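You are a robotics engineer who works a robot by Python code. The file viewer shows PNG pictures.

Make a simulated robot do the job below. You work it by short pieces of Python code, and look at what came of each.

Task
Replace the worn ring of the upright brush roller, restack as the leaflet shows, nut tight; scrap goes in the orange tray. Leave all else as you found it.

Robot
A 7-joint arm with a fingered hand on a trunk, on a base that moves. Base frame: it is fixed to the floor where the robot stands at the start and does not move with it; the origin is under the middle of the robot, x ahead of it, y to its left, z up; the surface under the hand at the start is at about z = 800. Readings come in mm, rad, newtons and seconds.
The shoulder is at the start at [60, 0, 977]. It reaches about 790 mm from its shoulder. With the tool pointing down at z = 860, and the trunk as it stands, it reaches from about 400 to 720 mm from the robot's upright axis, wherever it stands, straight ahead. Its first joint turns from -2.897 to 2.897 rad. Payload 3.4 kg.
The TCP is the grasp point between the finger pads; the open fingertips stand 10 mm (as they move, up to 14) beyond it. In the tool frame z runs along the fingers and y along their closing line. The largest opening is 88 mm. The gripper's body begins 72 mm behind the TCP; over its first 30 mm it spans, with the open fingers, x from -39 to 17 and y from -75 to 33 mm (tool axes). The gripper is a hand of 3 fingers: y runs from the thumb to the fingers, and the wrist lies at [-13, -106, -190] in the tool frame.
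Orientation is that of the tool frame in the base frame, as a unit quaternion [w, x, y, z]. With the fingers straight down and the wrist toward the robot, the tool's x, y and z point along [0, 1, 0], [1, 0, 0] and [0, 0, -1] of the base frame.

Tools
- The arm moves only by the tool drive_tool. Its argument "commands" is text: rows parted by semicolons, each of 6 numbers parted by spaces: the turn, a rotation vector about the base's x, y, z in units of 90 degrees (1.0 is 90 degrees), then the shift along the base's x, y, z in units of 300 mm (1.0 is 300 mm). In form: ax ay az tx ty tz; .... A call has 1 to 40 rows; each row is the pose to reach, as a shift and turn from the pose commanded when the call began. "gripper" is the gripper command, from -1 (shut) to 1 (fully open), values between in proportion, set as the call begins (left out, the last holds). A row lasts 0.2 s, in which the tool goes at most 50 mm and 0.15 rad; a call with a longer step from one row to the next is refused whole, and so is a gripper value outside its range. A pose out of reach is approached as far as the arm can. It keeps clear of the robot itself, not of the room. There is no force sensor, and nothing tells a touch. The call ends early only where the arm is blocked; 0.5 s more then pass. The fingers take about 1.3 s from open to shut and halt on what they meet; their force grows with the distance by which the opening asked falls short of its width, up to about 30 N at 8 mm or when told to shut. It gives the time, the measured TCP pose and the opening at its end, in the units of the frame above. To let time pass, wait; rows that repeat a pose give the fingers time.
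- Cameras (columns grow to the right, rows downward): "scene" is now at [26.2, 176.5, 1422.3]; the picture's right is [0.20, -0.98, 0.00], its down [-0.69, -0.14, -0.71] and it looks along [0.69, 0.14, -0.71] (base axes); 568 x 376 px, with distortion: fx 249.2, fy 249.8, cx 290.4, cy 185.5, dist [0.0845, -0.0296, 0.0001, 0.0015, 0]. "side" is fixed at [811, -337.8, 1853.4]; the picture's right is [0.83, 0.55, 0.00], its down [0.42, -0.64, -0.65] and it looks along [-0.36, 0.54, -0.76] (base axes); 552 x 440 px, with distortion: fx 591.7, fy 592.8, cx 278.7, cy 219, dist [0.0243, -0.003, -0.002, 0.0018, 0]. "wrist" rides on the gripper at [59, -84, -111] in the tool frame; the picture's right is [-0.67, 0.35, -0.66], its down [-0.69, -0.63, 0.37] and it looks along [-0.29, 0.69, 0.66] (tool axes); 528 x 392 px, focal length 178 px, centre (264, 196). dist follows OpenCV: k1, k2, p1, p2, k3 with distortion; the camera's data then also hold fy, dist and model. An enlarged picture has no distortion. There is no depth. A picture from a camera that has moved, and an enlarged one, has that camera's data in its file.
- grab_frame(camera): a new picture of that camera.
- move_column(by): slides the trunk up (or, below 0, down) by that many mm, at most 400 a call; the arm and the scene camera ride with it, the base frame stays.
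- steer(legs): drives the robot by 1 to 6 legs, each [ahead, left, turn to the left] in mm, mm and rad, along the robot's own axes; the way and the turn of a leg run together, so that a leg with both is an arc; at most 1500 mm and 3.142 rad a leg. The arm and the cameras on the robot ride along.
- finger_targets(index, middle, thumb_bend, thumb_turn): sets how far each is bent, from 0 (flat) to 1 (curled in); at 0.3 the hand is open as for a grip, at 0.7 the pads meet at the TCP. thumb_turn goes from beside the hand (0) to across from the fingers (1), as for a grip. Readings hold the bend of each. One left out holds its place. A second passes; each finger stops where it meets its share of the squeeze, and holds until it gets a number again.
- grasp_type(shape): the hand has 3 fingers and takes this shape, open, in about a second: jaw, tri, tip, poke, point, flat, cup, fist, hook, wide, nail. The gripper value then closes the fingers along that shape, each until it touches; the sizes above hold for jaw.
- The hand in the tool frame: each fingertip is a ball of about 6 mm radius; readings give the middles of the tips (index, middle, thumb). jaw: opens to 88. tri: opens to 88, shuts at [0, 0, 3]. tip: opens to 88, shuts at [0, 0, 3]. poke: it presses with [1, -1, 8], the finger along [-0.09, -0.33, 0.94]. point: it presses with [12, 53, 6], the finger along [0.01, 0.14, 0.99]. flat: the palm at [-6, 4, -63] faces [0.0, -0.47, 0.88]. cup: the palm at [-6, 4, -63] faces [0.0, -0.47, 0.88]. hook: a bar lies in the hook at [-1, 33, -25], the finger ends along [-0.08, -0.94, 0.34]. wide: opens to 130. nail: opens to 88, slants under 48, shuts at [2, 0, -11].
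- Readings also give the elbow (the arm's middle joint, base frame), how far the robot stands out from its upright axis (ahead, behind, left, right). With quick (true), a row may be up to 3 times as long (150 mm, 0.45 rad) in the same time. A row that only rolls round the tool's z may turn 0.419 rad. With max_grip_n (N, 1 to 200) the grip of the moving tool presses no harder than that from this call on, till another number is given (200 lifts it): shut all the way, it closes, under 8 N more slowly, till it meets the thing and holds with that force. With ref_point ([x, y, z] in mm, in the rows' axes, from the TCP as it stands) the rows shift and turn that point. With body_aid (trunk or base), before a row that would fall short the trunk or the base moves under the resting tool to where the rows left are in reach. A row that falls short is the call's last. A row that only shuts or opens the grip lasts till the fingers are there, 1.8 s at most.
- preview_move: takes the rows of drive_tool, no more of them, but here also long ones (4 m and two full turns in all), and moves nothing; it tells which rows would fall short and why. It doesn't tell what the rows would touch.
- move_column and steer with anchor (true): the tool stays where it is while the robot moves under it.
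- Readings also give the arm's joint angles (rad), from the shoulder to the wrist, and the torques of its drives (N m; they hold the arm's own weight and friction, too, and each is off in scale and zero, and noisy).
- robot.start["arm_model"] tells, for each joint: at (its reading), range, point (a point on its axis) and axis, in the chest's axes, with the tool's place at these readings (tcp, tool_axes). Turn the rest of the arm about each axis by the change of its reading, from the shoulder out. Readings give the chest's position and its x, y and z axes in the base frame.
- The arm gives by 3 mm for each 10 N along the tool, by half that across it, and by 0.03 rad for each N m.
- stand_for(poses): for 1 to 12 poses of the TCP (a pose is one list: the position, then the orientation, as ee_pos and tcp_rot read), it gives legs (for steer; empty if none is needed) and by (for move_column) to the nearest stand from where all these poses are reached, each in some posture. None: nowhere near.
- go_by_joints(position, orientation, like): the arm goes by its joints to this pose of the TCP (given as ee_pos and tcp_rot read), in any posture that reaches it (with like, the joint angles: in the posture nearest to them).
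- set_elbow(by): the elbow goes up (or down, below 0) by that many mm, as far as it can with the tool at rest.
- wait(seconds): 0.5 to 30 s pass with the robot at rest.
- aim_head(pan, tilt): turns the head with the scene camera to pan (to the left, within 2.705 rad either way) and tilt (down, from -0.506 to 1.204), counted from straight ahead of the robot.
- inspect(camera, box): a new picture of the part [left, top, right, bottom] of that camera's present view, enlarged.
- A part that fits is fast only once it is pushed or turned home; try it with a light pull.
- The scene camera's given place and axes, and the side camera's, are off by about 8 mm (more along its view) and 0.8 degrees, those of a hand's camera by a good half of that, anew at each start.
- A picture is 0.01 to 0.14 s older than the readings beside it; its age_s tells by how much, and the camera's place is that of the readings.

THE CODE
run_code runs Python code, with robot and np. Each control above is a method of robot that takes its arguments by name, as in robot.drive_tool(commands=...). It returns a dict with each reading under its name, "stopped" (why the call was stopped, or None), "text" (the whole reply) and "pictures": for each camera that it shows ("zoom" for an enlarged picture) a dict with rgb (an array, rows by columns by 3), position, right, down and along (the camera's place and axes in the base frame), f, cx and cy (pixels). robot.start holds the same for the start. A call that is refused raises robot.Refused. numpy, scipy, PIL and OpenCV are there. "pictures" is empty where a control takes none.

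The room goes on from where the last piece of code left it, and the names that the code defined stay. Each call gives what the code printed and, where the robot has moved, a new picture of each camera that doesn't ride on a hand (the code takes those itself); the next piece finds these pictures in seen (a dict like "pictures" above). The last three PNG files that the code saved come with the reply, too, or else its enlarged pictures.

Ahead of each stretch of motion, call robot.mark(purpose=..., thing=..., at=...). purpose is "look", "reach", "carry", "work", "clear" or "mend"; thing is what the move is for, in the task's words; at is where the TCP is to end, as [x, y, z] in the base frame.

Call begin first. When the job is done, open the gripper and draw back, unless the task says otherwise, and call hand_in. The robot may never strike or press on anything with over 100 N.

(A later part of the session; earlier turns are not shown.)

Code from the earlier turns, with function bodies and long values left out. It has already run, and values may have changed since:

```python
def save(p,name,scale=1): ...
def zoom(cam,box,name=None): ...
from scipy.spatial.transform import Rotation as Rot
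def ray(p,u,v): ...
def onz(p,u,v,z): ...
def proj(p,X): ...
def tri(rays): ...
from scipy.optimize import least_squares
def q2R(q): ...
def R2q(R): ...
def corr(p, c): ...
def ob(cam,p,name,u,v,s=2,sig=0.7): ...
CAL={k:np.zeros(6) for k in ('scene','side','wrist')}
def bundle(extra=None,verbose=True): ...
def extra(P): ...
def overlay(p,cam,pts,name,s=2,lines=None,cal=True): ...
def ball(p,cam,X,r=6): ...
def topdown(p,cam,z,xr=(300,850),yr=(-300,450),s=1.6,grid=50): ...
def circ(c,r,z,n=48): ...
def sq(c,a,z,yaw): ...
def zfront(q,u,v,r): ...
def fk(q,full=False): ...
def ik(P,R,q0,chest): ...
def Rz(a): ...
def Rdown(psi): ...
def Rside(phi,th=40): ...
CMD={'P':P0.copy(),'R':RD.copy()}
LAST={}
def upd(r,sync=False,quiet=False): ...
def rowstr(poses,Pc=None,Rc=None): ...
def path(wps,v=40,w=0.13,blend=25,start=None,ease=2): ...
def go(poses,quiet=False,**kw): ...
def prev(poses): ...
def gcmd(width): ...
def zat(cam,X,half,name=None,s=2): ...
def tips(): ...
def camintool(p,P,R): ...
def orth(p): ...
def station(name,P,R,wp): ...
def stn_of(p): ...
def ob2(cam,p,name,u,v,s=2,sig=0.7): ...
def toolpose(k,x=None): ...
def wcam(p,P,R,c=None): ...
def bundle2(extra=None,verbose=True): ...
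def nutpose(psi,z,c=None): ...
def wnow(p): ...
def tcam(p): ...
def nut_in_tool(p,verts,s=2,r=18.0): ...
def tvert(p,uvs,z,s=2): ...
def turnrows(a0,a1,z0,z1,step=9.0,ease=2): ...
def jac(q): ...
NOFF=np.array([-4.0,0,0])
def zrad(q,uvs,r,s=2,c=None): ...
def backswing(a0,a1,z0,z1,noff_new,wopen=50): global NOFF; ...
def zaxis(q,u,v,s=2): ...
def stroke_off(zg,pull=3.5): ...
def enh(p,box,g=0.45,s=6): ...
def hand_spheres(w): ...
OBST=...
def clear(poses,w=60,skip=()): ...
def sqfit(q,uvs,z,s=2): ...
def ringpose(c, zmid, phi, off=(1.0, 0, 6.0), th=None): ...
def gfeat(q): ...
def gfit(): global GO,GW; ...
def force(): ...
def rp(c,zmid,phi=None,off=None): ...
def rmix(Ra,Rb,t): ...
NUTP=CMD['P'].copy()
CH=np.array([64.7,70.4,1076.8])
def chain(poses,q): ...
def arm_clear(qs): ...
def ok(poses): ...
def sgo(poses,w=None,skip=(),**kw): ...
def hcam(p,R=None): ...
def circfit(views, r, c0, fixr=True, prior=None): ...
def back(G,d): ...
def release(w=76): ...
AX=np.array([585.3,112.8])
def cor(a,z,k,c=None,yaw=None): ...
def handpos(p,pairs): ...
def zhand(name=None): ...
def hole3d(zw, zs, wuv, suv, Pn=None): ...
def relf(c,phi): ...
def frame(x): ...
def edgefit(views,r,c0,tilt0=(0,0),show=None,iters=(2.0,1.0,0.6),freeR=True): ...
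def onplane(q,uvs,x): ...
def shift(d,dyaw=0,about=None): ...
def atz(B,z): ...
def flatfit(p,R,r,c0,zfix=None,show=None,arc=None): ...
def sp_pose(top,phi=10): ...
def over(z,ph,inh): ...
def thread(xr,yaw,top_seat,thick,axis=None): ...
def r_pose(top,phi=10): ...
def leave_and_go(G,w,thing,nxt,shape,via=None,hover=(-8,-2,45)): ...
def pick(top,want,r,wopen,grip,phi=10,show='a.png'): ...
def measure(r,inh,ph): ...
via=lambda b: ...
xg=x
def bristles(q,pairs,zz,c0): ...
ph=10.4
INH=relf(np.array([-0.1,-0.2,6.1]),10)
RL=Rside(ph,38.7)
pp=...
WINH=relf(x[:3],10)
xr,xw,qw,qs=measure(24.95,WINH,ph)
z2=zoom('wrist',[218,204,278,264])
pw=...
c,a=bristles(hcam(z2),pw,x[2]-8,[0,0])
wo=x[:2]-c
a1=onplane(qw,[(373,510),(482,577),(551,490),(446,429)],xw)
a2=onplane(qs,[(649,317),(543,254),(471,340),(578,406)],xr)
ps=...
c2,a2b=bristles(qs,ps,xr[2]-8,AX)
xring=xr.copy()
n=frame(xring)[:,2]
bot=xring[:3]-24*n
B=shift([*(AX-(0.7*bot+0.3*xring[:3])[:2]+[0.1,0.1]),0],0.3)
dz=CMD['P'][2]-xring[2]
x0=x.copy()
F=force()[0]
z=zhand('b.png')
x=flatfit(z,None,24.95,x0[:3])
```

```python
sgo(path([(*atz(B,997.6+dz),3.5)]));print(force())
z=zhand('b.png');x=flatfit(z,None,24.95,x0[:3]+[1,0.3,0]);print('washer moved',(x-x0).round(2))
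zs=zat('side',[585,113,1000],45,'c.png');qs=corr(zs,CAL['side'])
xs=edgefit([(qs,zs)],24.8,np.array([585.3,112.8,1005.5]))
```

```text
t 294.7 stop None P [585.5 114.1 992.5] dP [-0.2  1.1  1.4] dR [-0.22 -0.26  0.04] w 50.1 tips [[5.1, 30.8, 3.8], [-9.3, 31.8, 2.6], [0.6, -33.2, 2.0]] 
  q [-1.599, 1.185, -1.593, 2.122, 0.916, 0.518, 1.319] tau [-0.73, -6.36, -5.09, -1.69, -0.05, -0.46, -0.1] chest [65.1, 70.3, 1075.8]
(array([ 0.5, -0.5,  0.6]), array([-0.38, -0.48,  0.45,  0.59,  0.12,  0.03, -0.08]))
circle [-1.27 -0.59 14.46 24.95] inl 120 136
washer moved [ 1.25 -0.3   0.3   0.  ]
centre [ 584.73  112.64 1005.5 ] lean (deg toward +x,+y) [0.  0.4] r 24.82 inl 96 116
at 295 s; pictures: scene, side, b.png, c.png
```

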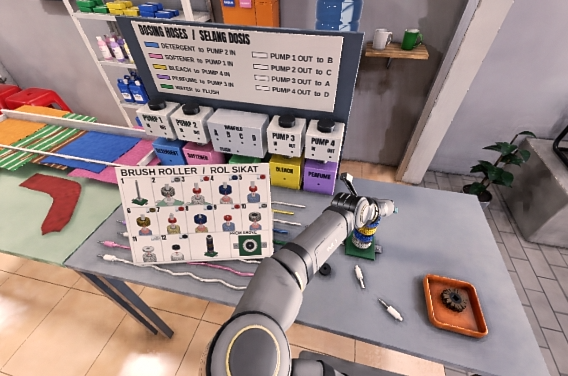

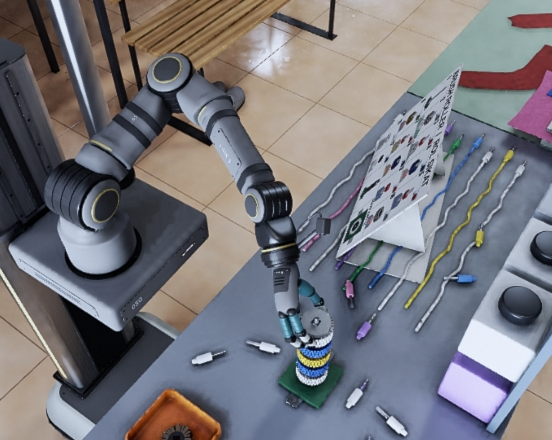

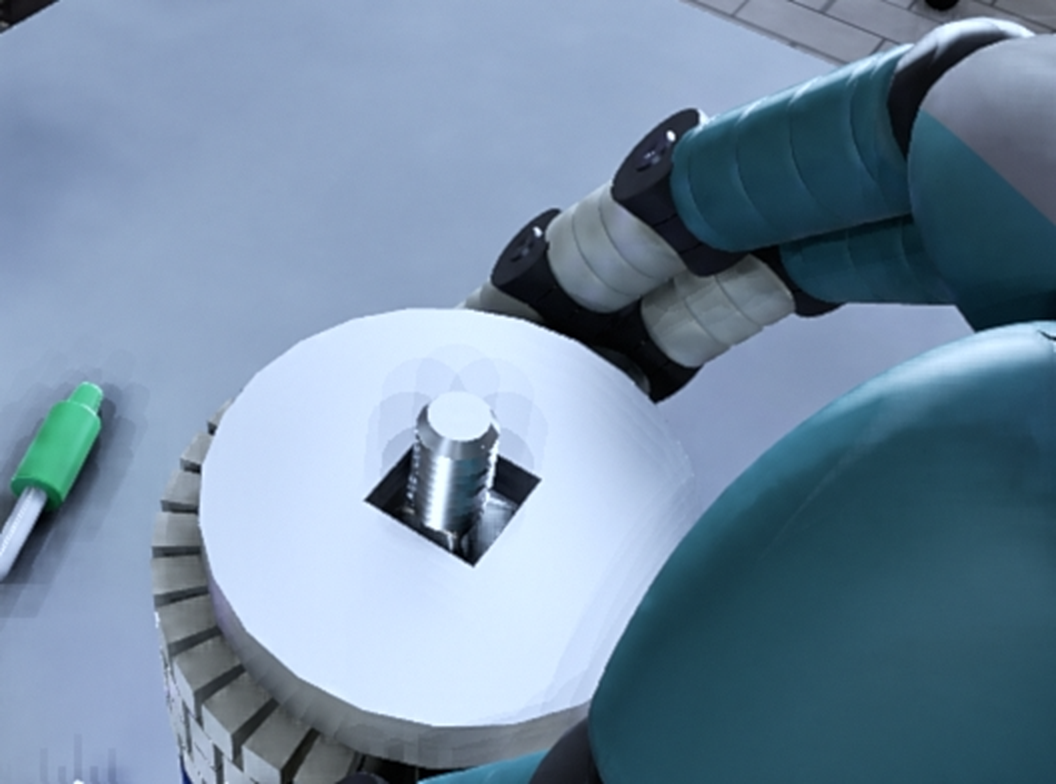

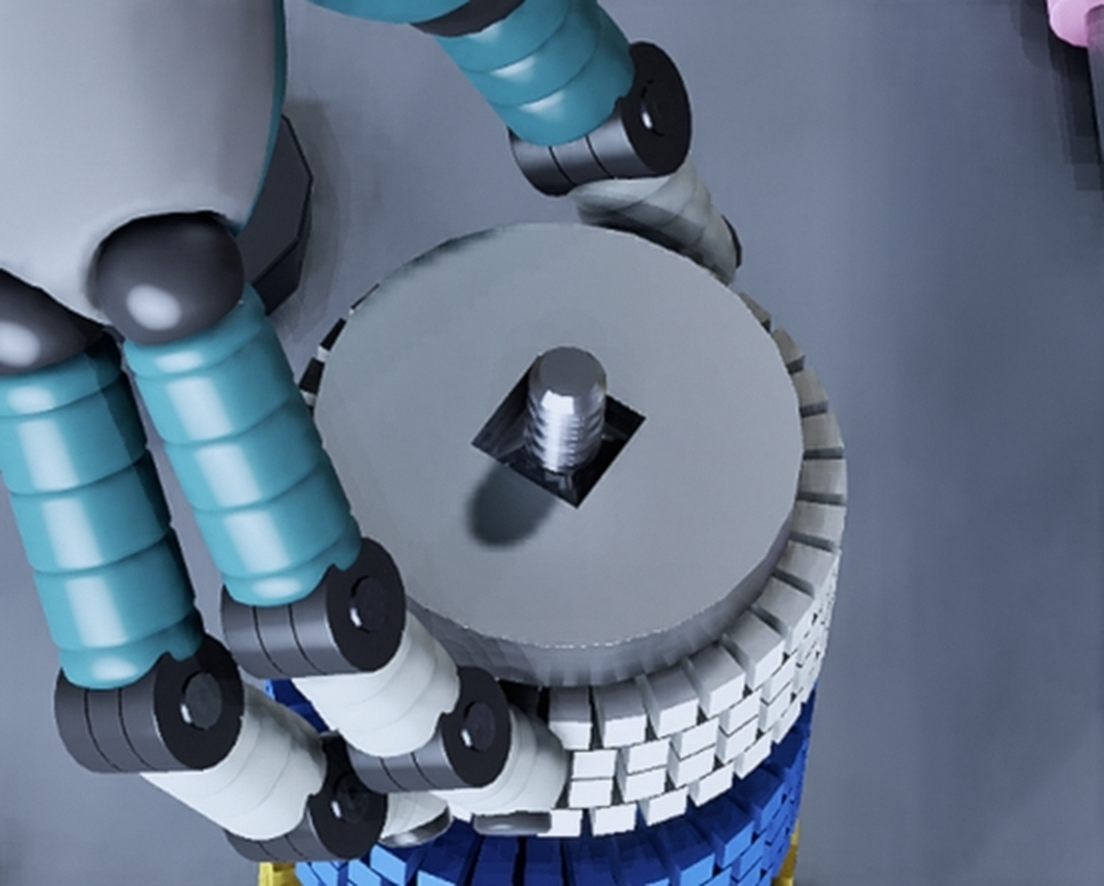

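```python
OBST['roller']=('cyl',585.3,112.8,29,998);OBST['sp']=('cyl',585.3,112.8,25,1006)
zn=zat('side',[476,217.6,816],30,'c.png')
print(NUTP,NOFF)
cur=(CMD['P'].copy(),CMD['R'].copy());b=back(cur,85)
NUT=np.array([476,217.6,816.5])
def plan_nut(psi,psi1=131.5):
    Gn=(np.array([476,217.6,811.5]),Rdown(psi))
    p1=path([(*back(cur,25),20),b,(np.array([490,190,1000.]),rmix(cur[1],Gn[1],0.55)),(Gn[0]+[0,0,55],Gn[1])],v=40)
    p2=path([Gn],start=p1[-1])
    d=psi1-psi
    p3=path([(Gn[0]+[0,0,25],Gn[1],12),(np.array([490,205,1000.]),Rdown(psi+d*0.5)),(np.array([545,150,1060.]),Rdown(psi+d*0.8)),nutpose(psi1,1060),nutpose(psi1,1040)],start=Gn)
    p4=turnrows(psi1,-108.5,1026,1025,step=12)
    return p1,p2,p3,p4
RG=np.array([j['range'] for j in robot.start['arm_model']['joints']]) if 'joints' in robot.start['arm_model'] else None
print(RG)
for psi in (-80,-50,-20,10,30):
    ps=plan_nut(psi);q=LAST['joint angles'];print('psi',psi,[len(p) for p in ps])
    for p in ps:
        ch=chain(p,q);Q=np.array([c[0] for c in ch]);print('   end',Q[-1].round(2),'err',round(max(c[1] for c in ch),2),'maxstep',np.abs(np.diff(np.vstack([q,Q]),axis=0)).max().round(2));q=Q[-1]
```

```text
[475.  220.  810.5] [-0.5  0.   0. ]
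None
psi -80 [12, 4, 33, 22]
   end [-1.64  1.37 -1.38  1.82  0.75  1.2   1.47] err 0.0 maxstep 0.14
   end [-1.61  1.45 -1.27  1.79  0.83  1.12  1.51] err 0.0 maxstep 0.04
   end [-2.83 -1.01 -2.39  0.68 -0.05  1.93 -2.05] err 0.0 maxstep 0.29
   end [-2.85 -0.93 -2.04  1.16 -1.17  2.    2.5 ] err 6.62 maxstep 0.54
psi -50 [12, 4, 29, 22]
   end [-1.78  1.2  -1.33  2.08  0.76  0.75  1.01] err 0.0 maxstep 0.12
   end [-1.72  1.28 -1.18  2.04  0.85  0.65  1.04] err 0.0 maxstep 0.06
   end [-2.81 -1.02 -2.32  0.68 -0.11  1.93 -2.03] err 0.01 maxstep 0.49
   end [-2.85 -0.93 -2.04  1.16 -1.17  2.    2.5 ] err 6.62 maxstep 0.54
psi -20 [15, 4, 25, 22]
   end [-1.71  0.78 -1.18  2.29  0.69  0.21  0.47] err 0.0 maxstep 0.15
   end [-1.5   0.84 -0.91  2.25  0.75  0.04  0.48] err 0.0 maxstep 0.1
   end [ 0.03  0.92 -0.07  0.68  0.53  1.98 -2.27] err 0.02 maxstep 0.84
   end [-0.74  0.83 -0.81  1.11 -0.03  1.65  1.94] err 0.0 maxstep 0.52
psi 10 [18, 4, 21, 22]
   end [-1.07  0.34 -0.65  2.4   0.01 -0.15  0.34] err 0.0 maxstep 0.32
   end [-0.94  0.56 -0.49  2.36 -0.02 -0.33  0.44] err 0.0 maxstep 0.08
   end [ 0.02  0.92 -0.08  0.68 -2.6  -1.98  0.87] err 0.01 maxstep 0.7
   end [-0.71  1.95 -2.56  2.08 -1.92 -2.    2.99] err 290.43 maxstep 0.63
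psi 30 [21, 4, 19, 22]
   end [-2.69 -0.4  -2.37  2.38  0.47 -0.18 -0.81] err 0.01 maxstep 0.38
   end [-2.74 -0.65 -2.44  2.34  0.38 -0.36 -0.86] err 0.0 maxstep 0.09
   end [-2.75 -1.1  -2.07  0.68 -0.31  1.95 -1.95] err 0.0 maxstep 0.22
   end [-2.85 -0.93 -2.04  1.16 -1.17  2.    2.5 ] err 6.62 maxstep 0.49
at 295 s; pictures: c.png
```

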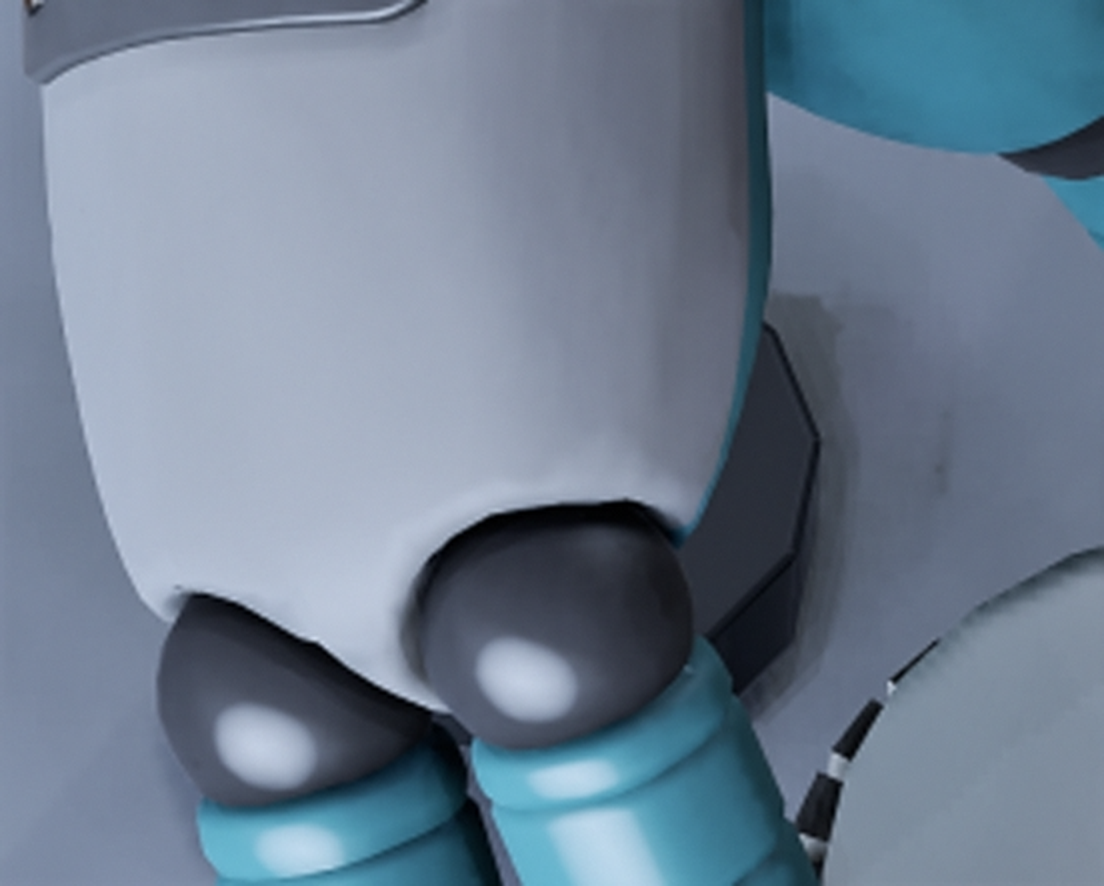

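```python
qb=chain(path([b]),LAST['joint angles'])[-1][0];print('qb',qb.round(2))
def jpath(q0,q1,n=20):
    out=[]
    for t in np.linspace(0,1,n):
        q=np.array(q0)*(1-t)+np.array(q1)*t;P,R=fk(q);out.append(((P+CH,R),q))
    return out
for psi in (-80,-60,-45):
  for seed in ([-0.4,0.8,-0.05,1.9,0,1.0,1.4],[-0.1,0.8,0.3,1.9,-0.3,1.0,1.4]):
    Gn=(np.array([476,217.6,811.5]),Rdown(psi));H=(Gn[0]+[0,0,85],Gn[1])
    qh,e=ik(H[0],H[1],np.array(seed),CH);print('psi',psi,'qh',qh.round(2),round(e,2))
    jp=jpath(qb,qh);clear([p for p,q in jp],74);print('  ',[p[0].round().tolist() for p,q in jp[::4]])
    d=131.5-psi
    p2=path([Gn],start=H)
    p3=path([(Gn[0]+[0,0,25],Gn[1],12),(np.array([490,205,960.]),Rdown(psi+5)),(np.array([540,160,1060.]),Rdown(psi+30)),nutpose(psi+d*0.6,1065),nutpose(131.5,1060),nutpose(131.5,1040)],start=Gn)
    p4=turnrows(131.5,-108.5,1026,1025,step=12);q=qh
    for p in (p2,p3,p4):
        ch=chain(p,q);Q=np.array([c[0] for c in ch]);print('   end',len(p),Q[-1].round(2),'err',round(max(c[1] for c in ch),2),'maxstep',np.abs(np.diff(np.vstack([q,Q]),axis=0)).max().round(2),'minJ6',Q[:,5].min().round(2));q=Q[-1]
```

```text
qb [-1.82  1.16 -1.89  2.25  0.8   0.66  1.25]
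psi -80 qh [-0.91  0.56 -0.29  1.82 -0.47  1.14  2.31] 0.0
clear {'table': (48.1, 13, 0), 'roller': (34.1, 2, 2), 'stud': (52.0, 1, 2), 'leaflet': (48.9, 19, 15), 'nut': (34.5, 14, 2), 'sp': (38.0, 2, 2)}
   [[533.0, 103.0, 1057.0], [509.0, 92.0, 952.0], [474.0, 103.0, 886.0], [453.0, 134.0, 858.0], [457.0, 179.0, 866.0]]
   end 5 [-0.89  0.79 -0.27  1.79 -0.46  0.96  2.4 ] err 0.0 maxstep 0.08 minJ6 0.96
   end 36 [ 0.04  0.92 -0.03  0.68  0.51  1.98 -2.26] err 0.0 maxstep 0.33 minJ6 0.54
   end 22 [-0.71  0.81 -0.75  1.11 -0.08  1.65  1.97] err 0.0 maxstep 0.53 minJ6 0.44
psi -80 qh [-0.55  0.54  0.14  1.82 -0.67  1.22  2.45] 0.0
clear {'table': (16.1, 12, 2), 'roller': (25.8, 6, 12), 'stud': (43.4, 5, 12), 'leaflet': (48.9, 19, 15), 'nut': (30.4, 16, 2), 'sp': (28.7, 5, 12)}
   [[533.0, 103.0, 1057.0], [494.0, 75.0, 925.0], [441.0, 83.0, 849.0], [418.0, 121.0, 826.0], [438.0, 175.0, 847.0]]
   end 5 [-0.58  0.77  0.1   1.79 -0.74  1.07  2.58] err 0.0 maxstep 0.08 minJ6 1.07
   end 36 [ 0.11  0.93  0.15  0.68  0.38  1.96 -2.22] err 0.0 maxstep 0.32 minJ6 0.54
   end 22 [-0.57  0.75 -0.48  1.11 -0.24  1.66  2.06] err 0.0 maxstep 0.54 minJ6 0.44
psi -60 qh [-0.88  0.44 -0.22  1.99 -0.69  0.95  2.2 ] 0.0
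clear {'table': (41.9, 13, 0), 'roller': (35.7, 2, 2), 'stud': (51.7, 1, 2), 'nut': (41.8, 15, 2), 'sp': (39.0, 1, 2)}
   [[533.0, 103.0, 1057.0], [501.0, 78.0, 947.0], [461.0, 85.0, 879.0], [441.0, 117.0, 852.0], [452.0, 170.0, 862.0]]
   end 5 [-0.89  0.7  -0.23  1.96 -0.74  0.77  2.36] err 0.0 maxstep 0.09 minJ6 0.77
   end 33 [ 0.04  0.92 -0.03  0.68  0.51  1.98 -2.26] err 0.0 maxstep 0.34 minJ6 0.54
   end 22 [-0.71  0.81 -0.75  1.11 -0.08  1.65  1.97] err 0.0 maxstep 0.53 minJ6 0.44
psi -60 qh [-0.5   0.44  0.21  1.99 -0.87  1.05  2.32] 0.0
clear {'table': (11.1, 12, 0), 'roller': (26.8, 5, 12), 'stud': (45.9, 5, 12), 'nut': (43.0, 16, 2), 'sp': (30.0, 5, 12)}
   [[533.0, 103.0, 1057.0], [485.0, 62.0, 920.0], [426.0, 66.0, 844.0], [405.0, 106.0, 821.0], [433.0, 166.0, 844.0]]
   end 5 [-0.55  0.69  0.15  1.96 -1.    0.92  2.52] err 0.0 maxstep 0.09 minJ6 0.92
   end 33 [ 0.1   0.93  0.13  0.68  0.39  1.96 -2.22] err 0.0 maxstep 0.33 minJ6 0.54
   end 22 [-0.58  0.75 -0.5   1.11 -0.23  1.66  2.06] err 0.0 maxstep 0.53 minJ6 0.44
psi -45 qh [-0.83  0.36 -0.16  2.12 -0.87  0.8   2.13] 0.0
clear {'table': (35.7, 13, 0), 'roller': (37.3, 2, 2), 'stud': (51.5, 1, 2), 'nut': (47.7, 16, 2), 'sp': (38.3, 1, 2)}
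   [[533.0, 103.0, 1057.0], [495.0, 67.0, 942.0], [452.0, 69.0, 874.0], [434.0, 104.0, 847.0], [450.0, 163.0, 858.0]]
   end 5 [-0.87  0.64 -0.21  2.08 -1.    0.63  2.38] err 0.0 maxstep 0.1 minJ6 0.63
   end 31 [ 0.04  0.92 -0.03  0.68  0.51  1.98 -2.26] err 0.0 maxstep 0.35 minJ6 0.53
   end 22 [-0.71  0.81 -0.75  1.11 -0.08  1.65  1.97] err 0.0 maxstep 0.53 minJ6 0.44
psi -45 qh [-0.43  0.37  0.26  2.12 -1.03  0.9   2.22] 0.0
clear {'table': (5.0, 12, 0), 'roller': (28.7, 5, 12), 'stud': (46.5, 4, 12), 'nut': (48.5, 17, 2), 'tl': (53.4, 8, 4), 'sp': (32.6, 5, 12)}
   [[533.0, 103.0, 1057.0], [478.0, 50.0, 916.0], [417.0, 52.0, 840.0], [399.0, 95.0, 817.0], [431.0, 161.0, 841.0]]
   end 5 [-0.51  0.63  0.18  2.08 -1.24  0.8   2.5 ] err 0.0 maxstep 0.1 minJ6 0.8
   end 31 [ 0.1   0.93  0.12  0.68  0.4   1.96 -2.22] err 0.0 maxstep 0.33 minJ6 0.53
   end 22 [-0.59  0.75 -0.52  1.11 -0.22  1.66  2.05] err 0.0 maxstep 0.53 minJ6 0.44
at 295 s; pictures: none, as the robot has not moved
```

```python
def plan_nut(psi,psi1=131.5):
    Gn=(np.array([476,217.6,811.5]),Rdown(psi));d=psi1-psi
    p1=path([(*back(cur,25),20),b,(np.array([490,190,1000.]),rmix(cur[1],Gn[1],0.55)),(Gn[0]+[0,0,55],Gn[1])],v=40)
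    p2=path([Gn],start=p1[-1])
    p3=path([(Gn[0]+[0,0,25],Gn[1],12),(np.array([495,205,965.]),Rdown(psi+8)),(np.array([545,155,1060.]),Rdown(psi+32)),nutpose(psi+d*0.5,1066),nutpose(psi1,1058),nutpose(psi1,1040)],start=Gn)
    p4=turnrows(psi1,-108.5,1026,1025,step=12)
    return p1,p2,p3,p4
for psi in (-80,-60,-45):
    ps=plan_nut(psi);q=LAST['joint angles'];print('psi',psi,[len(p) for p in ps])
    for p in ps:
        ch=chain(p,q);Q=np.array([c[0] for c in ch]);print('   end',Q[-1].round(2),'err',round(max(c[1] for c in ch),2),'maxstep',np.abs(np.diff(np.vstack([q,Q]),axis=0)).max().round(2),'min q2,q6',Q[:,[1,5]].min(0).round(2));q=Q[-1]
    seq=ps[0][2::3]+[ps[1][-1]]+ps[2][2::2]+[ps[2][-1]]+ps[3][1::2]
    print(len(seq));
    try: print(robot.preview_move(commands=rowstr(seq))['text'][:600])
    except Exception as e: print(e)
```

```text
psi -80 [12, 4, 36, 22]
   end [-1.64  1.37 -1.38  1.82  0.75  1.2   1.47] err 0.0 maxstep 0.14 min q2,q6 [1.16 0.53]
   end [-1.61  1.45 -1.27  1.79  0.83  1.12  1.51] err 0.0 maxstep 0.04 min q2,q6 [1.38 1.12]
   end [ 0.03  0.92 -0.06  0.68  0.53  1.98 -2.27] err 0.01 maxstep 0.4 min q2,q6 [0.2  0.59]
   end [-0.73  0.83 -0.79  1.11 -0.05  1.65  1.95] err 0.0 maxstep 0.52 min q2,q6 [0.14 0.44]
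34
every row is in reach
fingertips at the last pose, as now bent (base frame): [[581.0, 82.0, 1022.0], [567.0, 85.0, 1022.0], [596.0, 144.0, 1023.0]]
psi -60 [12, 4, 33, 22]
   end [-1.75  1.28 -1.35  1.99  0.76  0.91  1.17] err 0.0 maxstep 0.11 min q2,q6 [1.16 0.53]
   end [-1.7   1.36 -1.22  1.96  0.84  0.82  1.21] err 0.0 maxstep 0.05 min q2,q6 [1.29 0.82]
   end [ 0.03  0.92 -0.06  0.68  0.53  1.98 -2.27] err 0.01 maxstep 0.4 min q2,q6 [0.17 0.57]
   end [-0.73  0.83 -0.79  1.11 -0.05  1.65  1.95] err 0.0 maxstep 0.52 min q2,q6 [0.14 0.44]
33
every row is in reach
fingertips at the last pose, as now bent (base frame): [[581.0, 82.0, 1022.0], [567.0, 85.0, 1022.0], [596.0, 144.0, 1023.0]]
psi -45 [12, 4, 31, 22]
   end [-1.79  1.16 -1.32  2.12  0.77  0.66  0.92] err 0.0 maxstep 0.13 min q2,q6 [1.13 0.53]
   end [-1.72  1.24 -1.16  2.08  0.86  0.56  0.95] err 0.0 maxstep 0.06 min q2,q6 [1.17 0.56]
   end [ 0.03  0.92 -0.06  0.68  0.53  1.98 -2.27] err 0.01 maxstep 0.4 min q2,q6 [0.13 0.57]
   end [-0.73  0.83 -0.79  1.11 -0.05  1.65  1.95] err 0.0 maxstep 0.52 min q2,q6 [0.14 0.44]
32
every row is in reach
fingertips at the last pose, as now bent (base frame): [[581.0, 82.0, 1022.0], [567.0, 85.0, 1022.0], [596.0, 144.0, 1023.0]]
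at 295 s; pictures: scene, side
```

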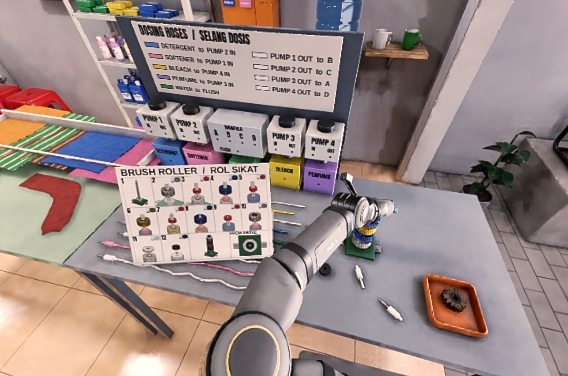

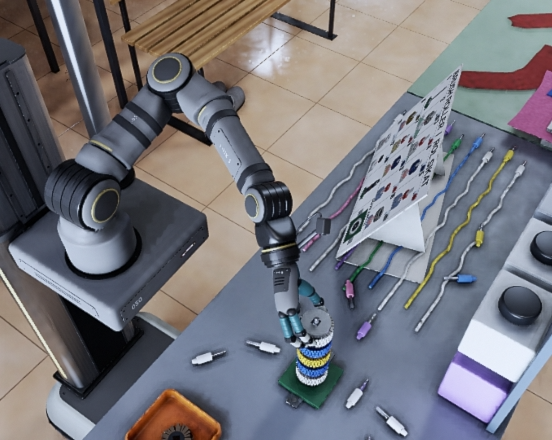

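```python
psi=-60
Gn=(np.array([476,217.6,814.5]),Rdown(psi))
pp=path([(*back(cur,25),20),b,(np.array([490,190,1000.]),rmix(cur[1],Gn[1],0.55)),(Gn[0]+[0,0,42],Gn[1])],v=40)
clear(pp[2:],74);assert ok(pp)
arm_clear([q for q,e in chain(pp+path([Gn],start=pp[-1]),LAST['joint angles'])])
robot.mark(purpose='clear',thing='top white ring',at=list(b[0]))
release(74)
robot.mark(purpose='reach',thing='nut',at=list(Gn[0]))
go(pp)
z=zoom('wrist',[190,190,330,294]);save(z,'b.png',2)
zn=zat('side',[476,217.6,816],30,'c.png')
zs=zat('side',[585,113,1000],45,'a.png');qs=corr(zs,CAL['side'])
xs=edgefit([(qs,zs)],24.8,np.array([585.3,112.8,1005.5]))
```

```text
clear {'table': (47.8, 9, 0), 'roller': (30.9, 0, 1), 'stud': (37.1, 0, 0), 'plate': (51.1, 9, 0), 'nut': (37.4, 9, 0), 'sp': (29.4, 0, 1)}
arm {'roller': 141, 'stud': 144, 'leaflet': 71, 'pump': 294, 'plate': 208, 'nut': 152, 'tn': 341, 'tf': 344, 'tl': 337, 'tr': 424, 'le0': 155, 'le1': 132, 'le2': 120, 'le3': 122, 'le4': 138, 'le5': 162, 'le6': 187, 'hose': 298, 'sp': 138}
t 298.7 stop None P [473.9 216.9 856.1] dP [-2.1 -0.7 -0.4] dR [-0.19 -0.17 -0.09] w 74.7 tips [[5.1, 43.2, 3.4], [-8.3, 43.1, 2.5], [-0.4, -43.8, 2.9]] 
  q [-1.749, 1.288, -1.33, 1.998, 0.771, 0.887, 1.18] tau [0.0, -6.76, -5.59, -1.13, -0.26, -0.25, -0.02] chest [65.3, 71.8, 1076.7]
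centre [ 584.91  112.26 1005.5 ] lean (deg toward +x,+y) [0.1 0.2] r 24.82 inl 104 118
at 299 s; pictures: scene, side, b.png, c.png, a.png
```

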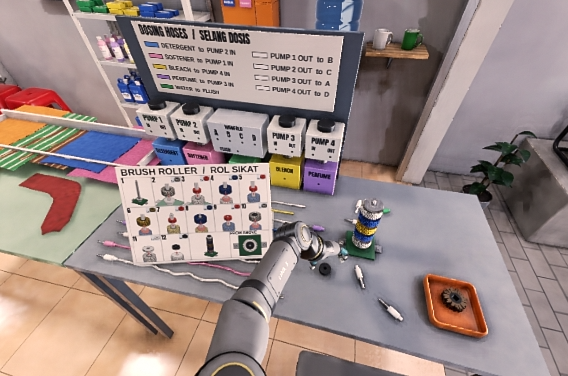

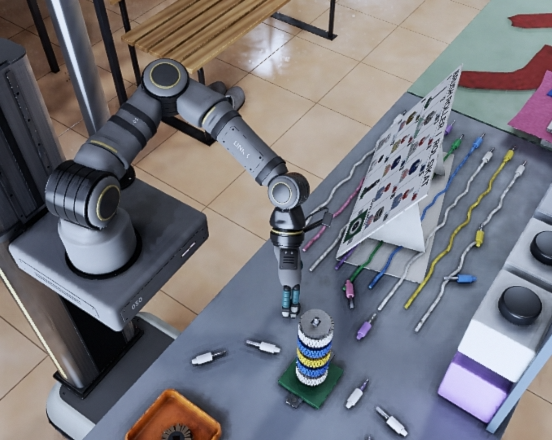

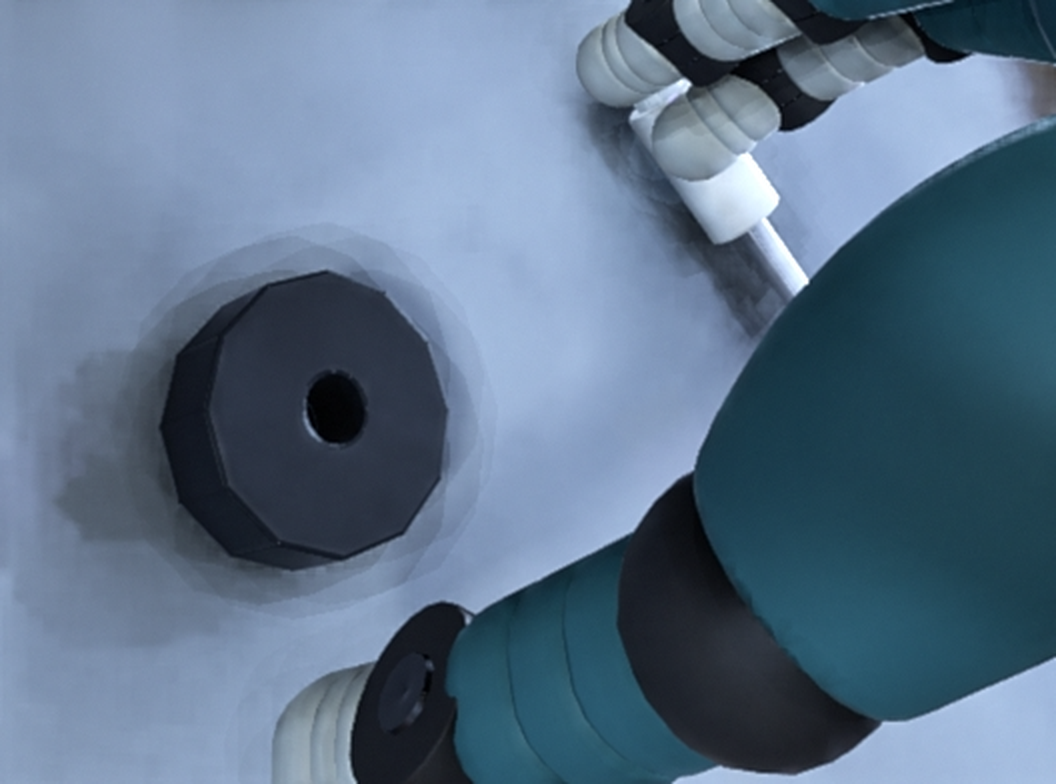

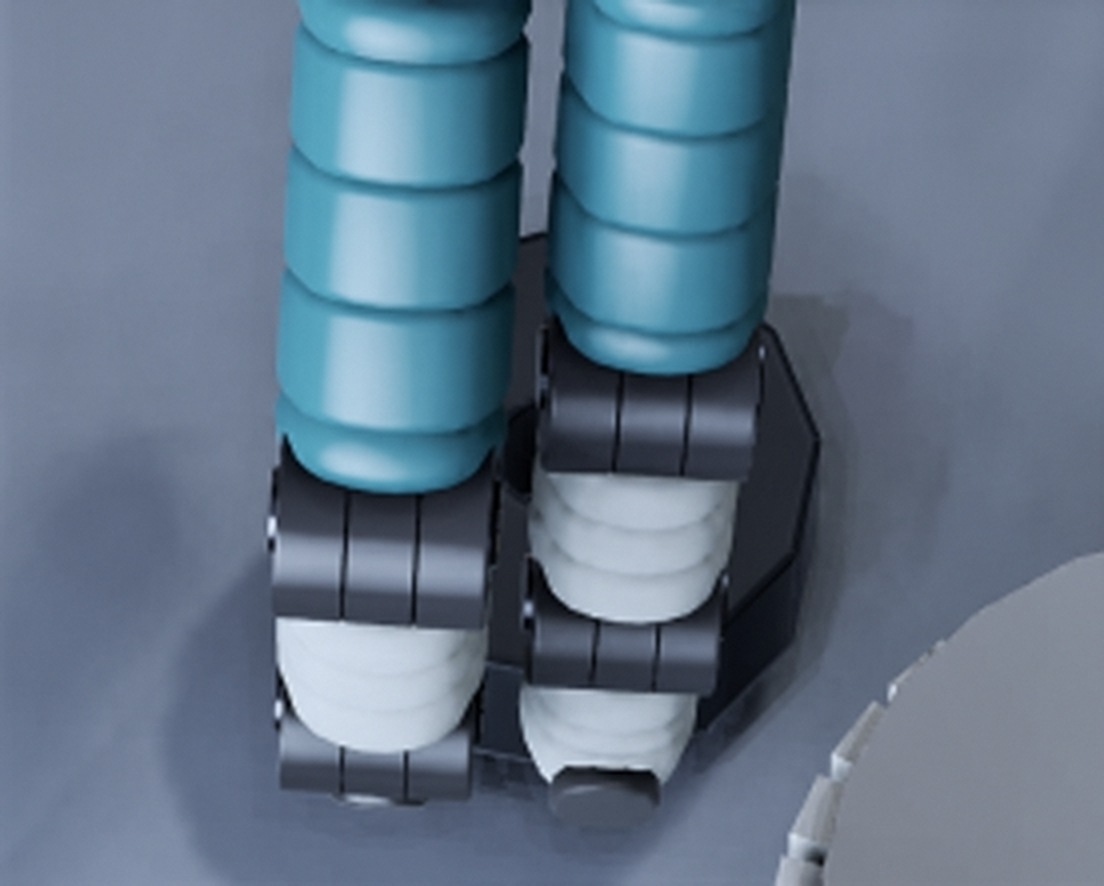

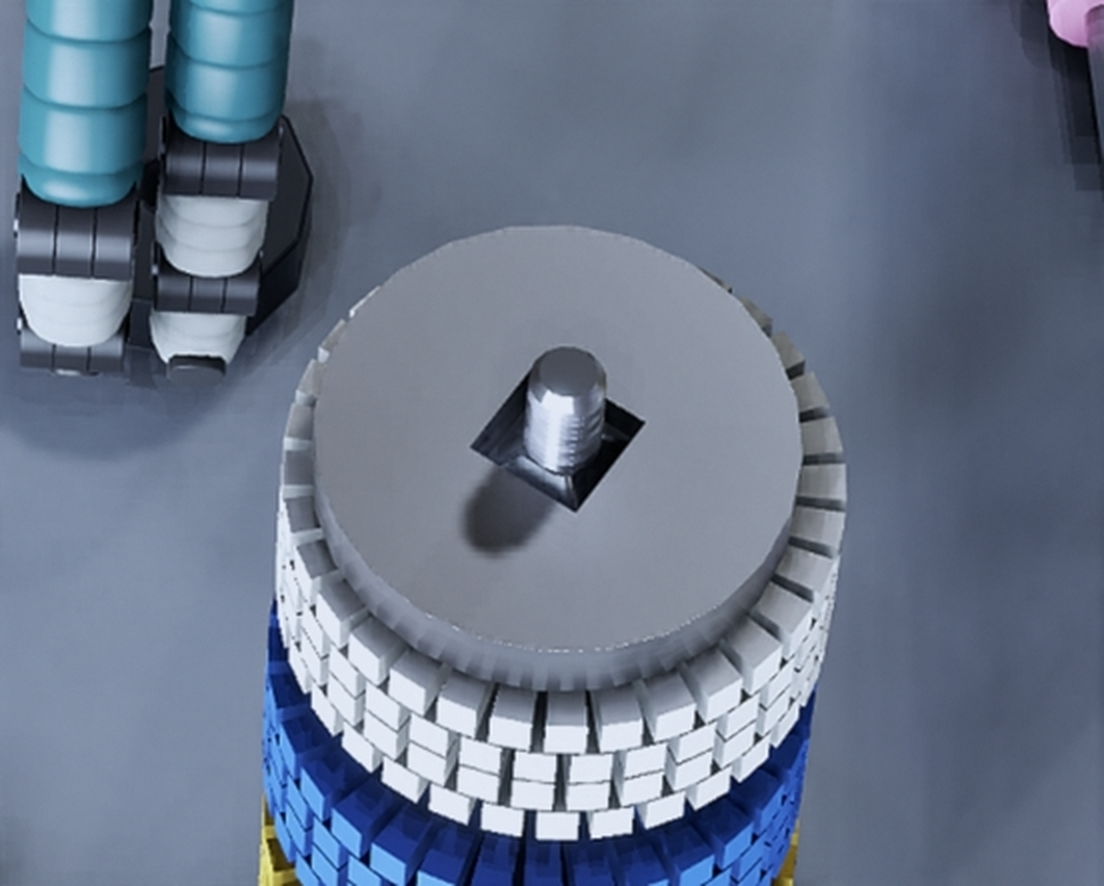

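```python
V=[(327,271),(385,292),(429,343),(448,411),(440,478),(404,533),(344,558),(279,542),(230,487),(209,411),(222,336),(266,286)]
def nutfit(p,V,z0=0,r=18.0):
    q=tcam(p)
    def res(x):
        R=Rot.from_rotvec([x[3],x[4],0]).as_matrix();out=[]
        A=np.array([onz(q,u/2,v/2,x[2]) for u,v in V])-x[:3];a=np.arctan2(A[:,1],A[:,0]);k=np.round((a-x[5])/(np.pi/6))
        X=x[:3]+r*np.stack([np.cos(x[5]+k*np.pi/6),np.sin(x[5]+k*np.pi/6),0*k],1)@R.T
        return np.concatenate([(proj(q,X)*2-np.array(V)).ravel(),[x[3]*5,x[4]*5]])
    best=None
    H=np.array([onz(q,u/2,v/2,z0) for u,v in V]);c=least_squares(lambda c:np.linalg.norm(H[:,:2]-c,axis=1)-r,H.mean(0)[:2]).x
    for a0 in np.radians([0,10,20]):
        s=least_squares(res,[*c,z0,0,0,a0],x_scale=[1,1,1,.02,.02,.02])
        if best is None or s.cost<best.cost: best=s
    x=best.x;print('nut in tool',x[:3].round(2),'tilt',np.degrees(x[3:5]).round(1),'vertex ang',(np.degrees(x[5])%30).round(1),'rms',best.fun.std().round(2));return x
xn=nutfit(z,V,39)
print(CMD['P']+CMD['R']@xn[:3],np.array(LAST['ee_pos'])+q2R(LAST['tcp_rot'])@xn[:3])
```

```text
nut in tool [-0.29  1.1  42.21] tilt [ 0.8 -0.2] vertex ang 23.1 rms 1.02
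[476.29817729 216.5059565  814.28658254] [474.32155182 215.66411283 813.89154905]
at 299 s; pictures: none, as the robot has not moved
```

```python
Gn=(np.array([476.4,217.3,814.0]),Rdown(psi))
sgo(path([(Gn[0]+[0,0,14],Gn[1],16),(*Gn,7)]),gripper=gcmd(52))
z=zhand('b.png');print(force())
```

```text
t 300.4 stop None P [476.2 216.8 814.8] dP [-0.2 -0.5  0.8] dR [-0.05 -0.25 -0.09] w 54.1 tips [[5.1, 30.5, 4.1], [-9.6, 31.9, 3.1], [0.2, -31.5, 2.9]] 
  q [-1.7, 1.347, -1.222, 1.963, 0.824, 0.815, 1.218] tau [-0.4, -6.84, -5.63, -0.52, -0.26, -0.23, -0.05] chest [65.3, 71.8, 1076.7]
(array([-0.5,  0.3,  0.5]), array([-0.05,  0.44, -0.16,  0.51,  0.1 , -0.11, -0.01]))
at 300 s; pictures: scene, side, b.png
```

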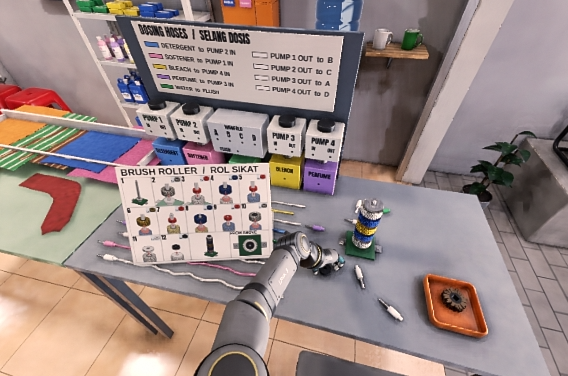

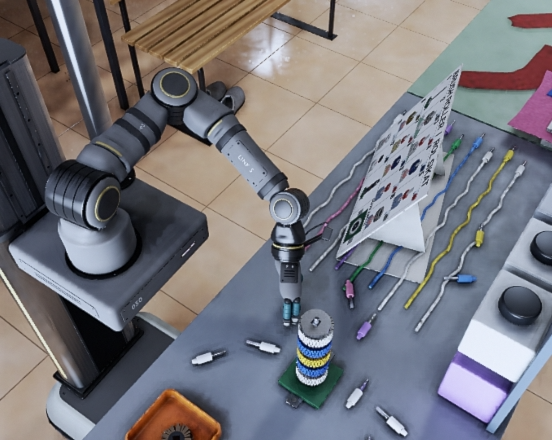

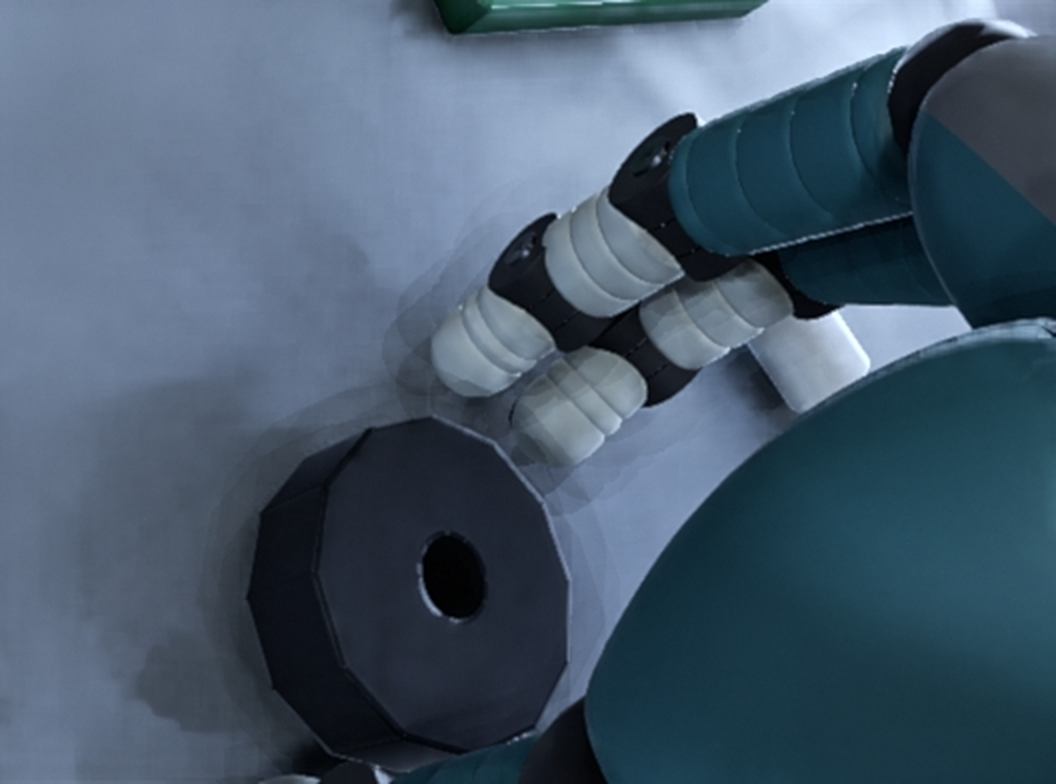

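```python
V=[(432,417),(493,441),(542,499),(569,580),(567,663),(536,728),(406,737),(345,668),(316,574),(327,485),(371,428)]
xn=nutfit(z,V,0);xn2=nutfit(z,V,0,17.8)
q=tcam(z)
for (t,bt) in [((316,574),(247,598)),((345,668),(272,688)),((327,485),(260,513))]:
    X=onz(q,t[0]/2,t[1]/2,xn[2]);o,d=ray(q,bt[0]/2,bt[1]/2);Y,e=tri([(o,d),(X,np.array([0,0,1.]))]);print(X.round(1),Y.round(1))
```

```text
nut in tool [-1.7  -0.31 -2.21] tilt [0.7 0.4] vertex ang 22.7 rms 0.95
nut in tool [-1.01 -1.17 -3.38] tilt [0.7 0.4] vertex ang 22.7 rms 0.95
[ 12.5 -11.1  -2.2] [ 12.6 -11.    9.9]
[  5.2 -16.7  -2.2] [  5.2 -16.7  10.2]
[16.1 -2.5 -2.2] [16.1 -2.5  9.8]
at 300 s; pictures: none, as the robot has not moved
```

```python
go([(CMD['P'],CMD['R'])],gripper=-1,max_grip_n=15);print(force())
z=zhand('b.png')
```

```text
t 302.4 stop None P [476.1 216.8 814.8] dP [-0.3 -0.5  0.8] dR [-0.05 -0.25 -0.09] w 24.0 tips [[5.1, 16.2, 2.9], [-9.9, 15.7, 3.2], [0.7, -22.5, 2.4]] 
  q [-1.7, 1.347, -1.222, 1.965, 0.824, 0.815, 1.218] tau [-0.19, -7.34, -5.79, -0.66, -0.31, -0.16, -0.03] chest [65.3, 71.8, 1076.7]
(array([-0.2,  0.3, -0.4]), array([ 0.16, -0.07, -0.32,  0.37,  0.05, -0.04,  0.01]))
at 302 s; pictures: scene, side, b.png
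```

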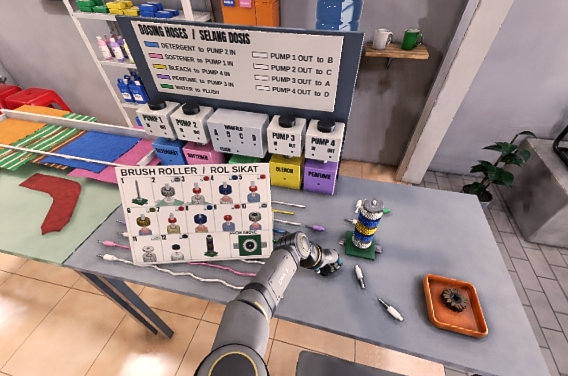

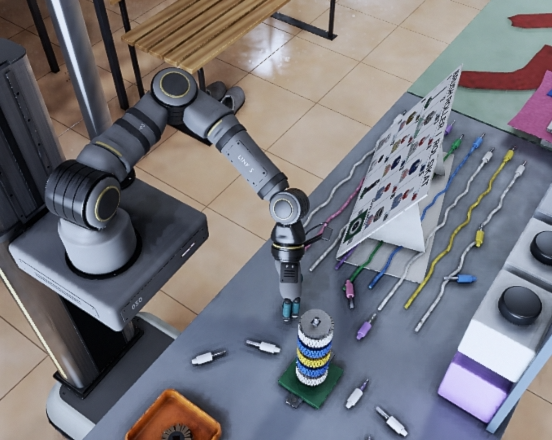

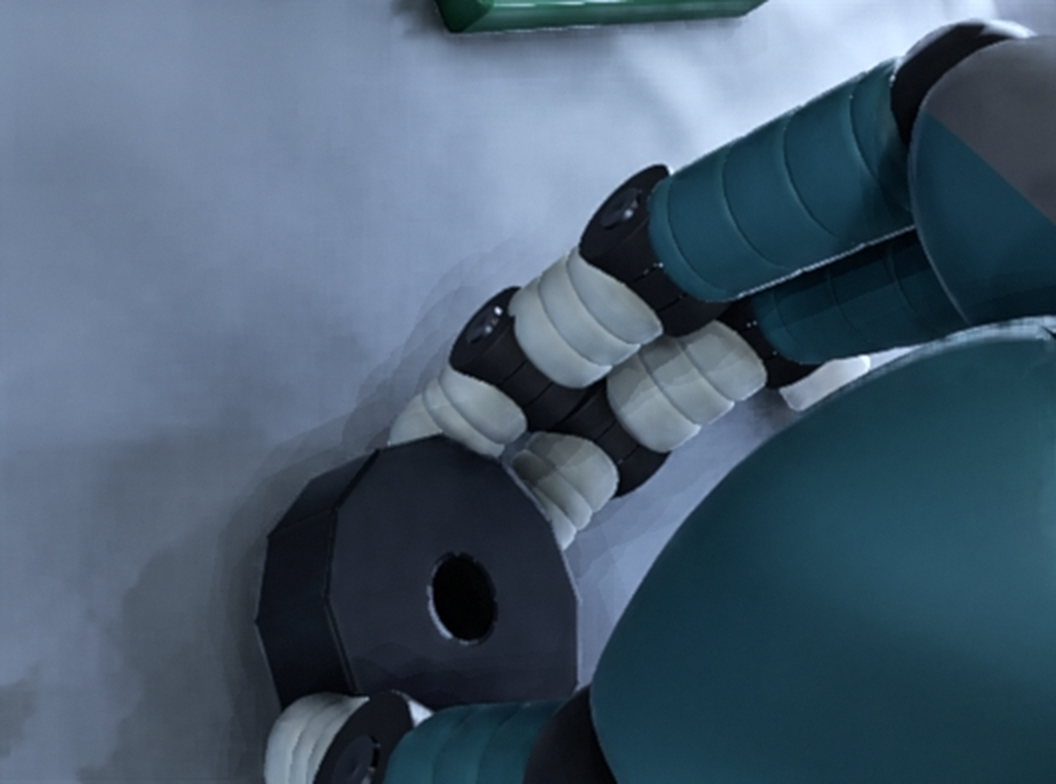

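```python
V=[(442,435),(551,520),(580,601),(577,685),(326,597),(336,507),(379,449)]
xn=nutfit(z,V,-2)
NOFF=np.array([xn[0],xn[1],0.]);OBST.pop('nut',None)
Gn=(CMD['P'].copy(),CMD['R'].copy());psi1=131.5;d=psi1-psi
p3=path([(Gn[0]+[0,0,25],Gn[1],12),(np.array([495,205,965.]),Rdown(psi+8)),(np.array([545,155,1060.]),Rdown(psi+32)),nutpose(psi+d*0.5,1064),nutpose(psi1,1052),(*nutpose(psi1,1041),10)])
print(len(p3));clear(p3,30)
seq=p3[1::2]+[p3[-1]]+turnrows(psi1,-108.5,1026,1025,step=12)[1::2]
assert ok(seq) and ok(p3)
robot.mark(purpose='carry',thing='nut',at=list(nutpose(psi1,1027)[0]))
go(p3)
z=zhand('b.png');zs=zat('side',[585,113,1025],35,'c.png');zc=robot.grab_frame(camera='scene')
```

```text
nut in tool [-3.43 -2.09 -2.93] tilt [0.7 0.4] vertex ang 22.8 rms 0.83
34
clear {'table': (8.3, 0, 0), 'roller': (33.0, 33, 0), 'stud': (17.3, 33, 2), 'plate': (40.7, 0, 3), 'le2': (59.9, 0, 12), 'sp': (25.0, 33, 0)}
t 309.6 stop None P [ 582.5  111.1 1041.8] dP [ 1.1 -1.   0.8] dR [-0.15  0.07  0.08] w 23.1 tips [[4.7, 14.7, 3.9], [-9.9, 15.7, 3.2], [0.7, -22.5, 2.4]] 
  q [-0.042, 0.909, -0.239, 0.717, 0.644, 2.0, -2.32] tau [-0.47, -12.09, -1.03, -4.16, 0.3, 0.33, -0.05] chest [64.8, 70.4, 1075.6]
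at 310 s; pictures: scene, side, b.png, c.png
```

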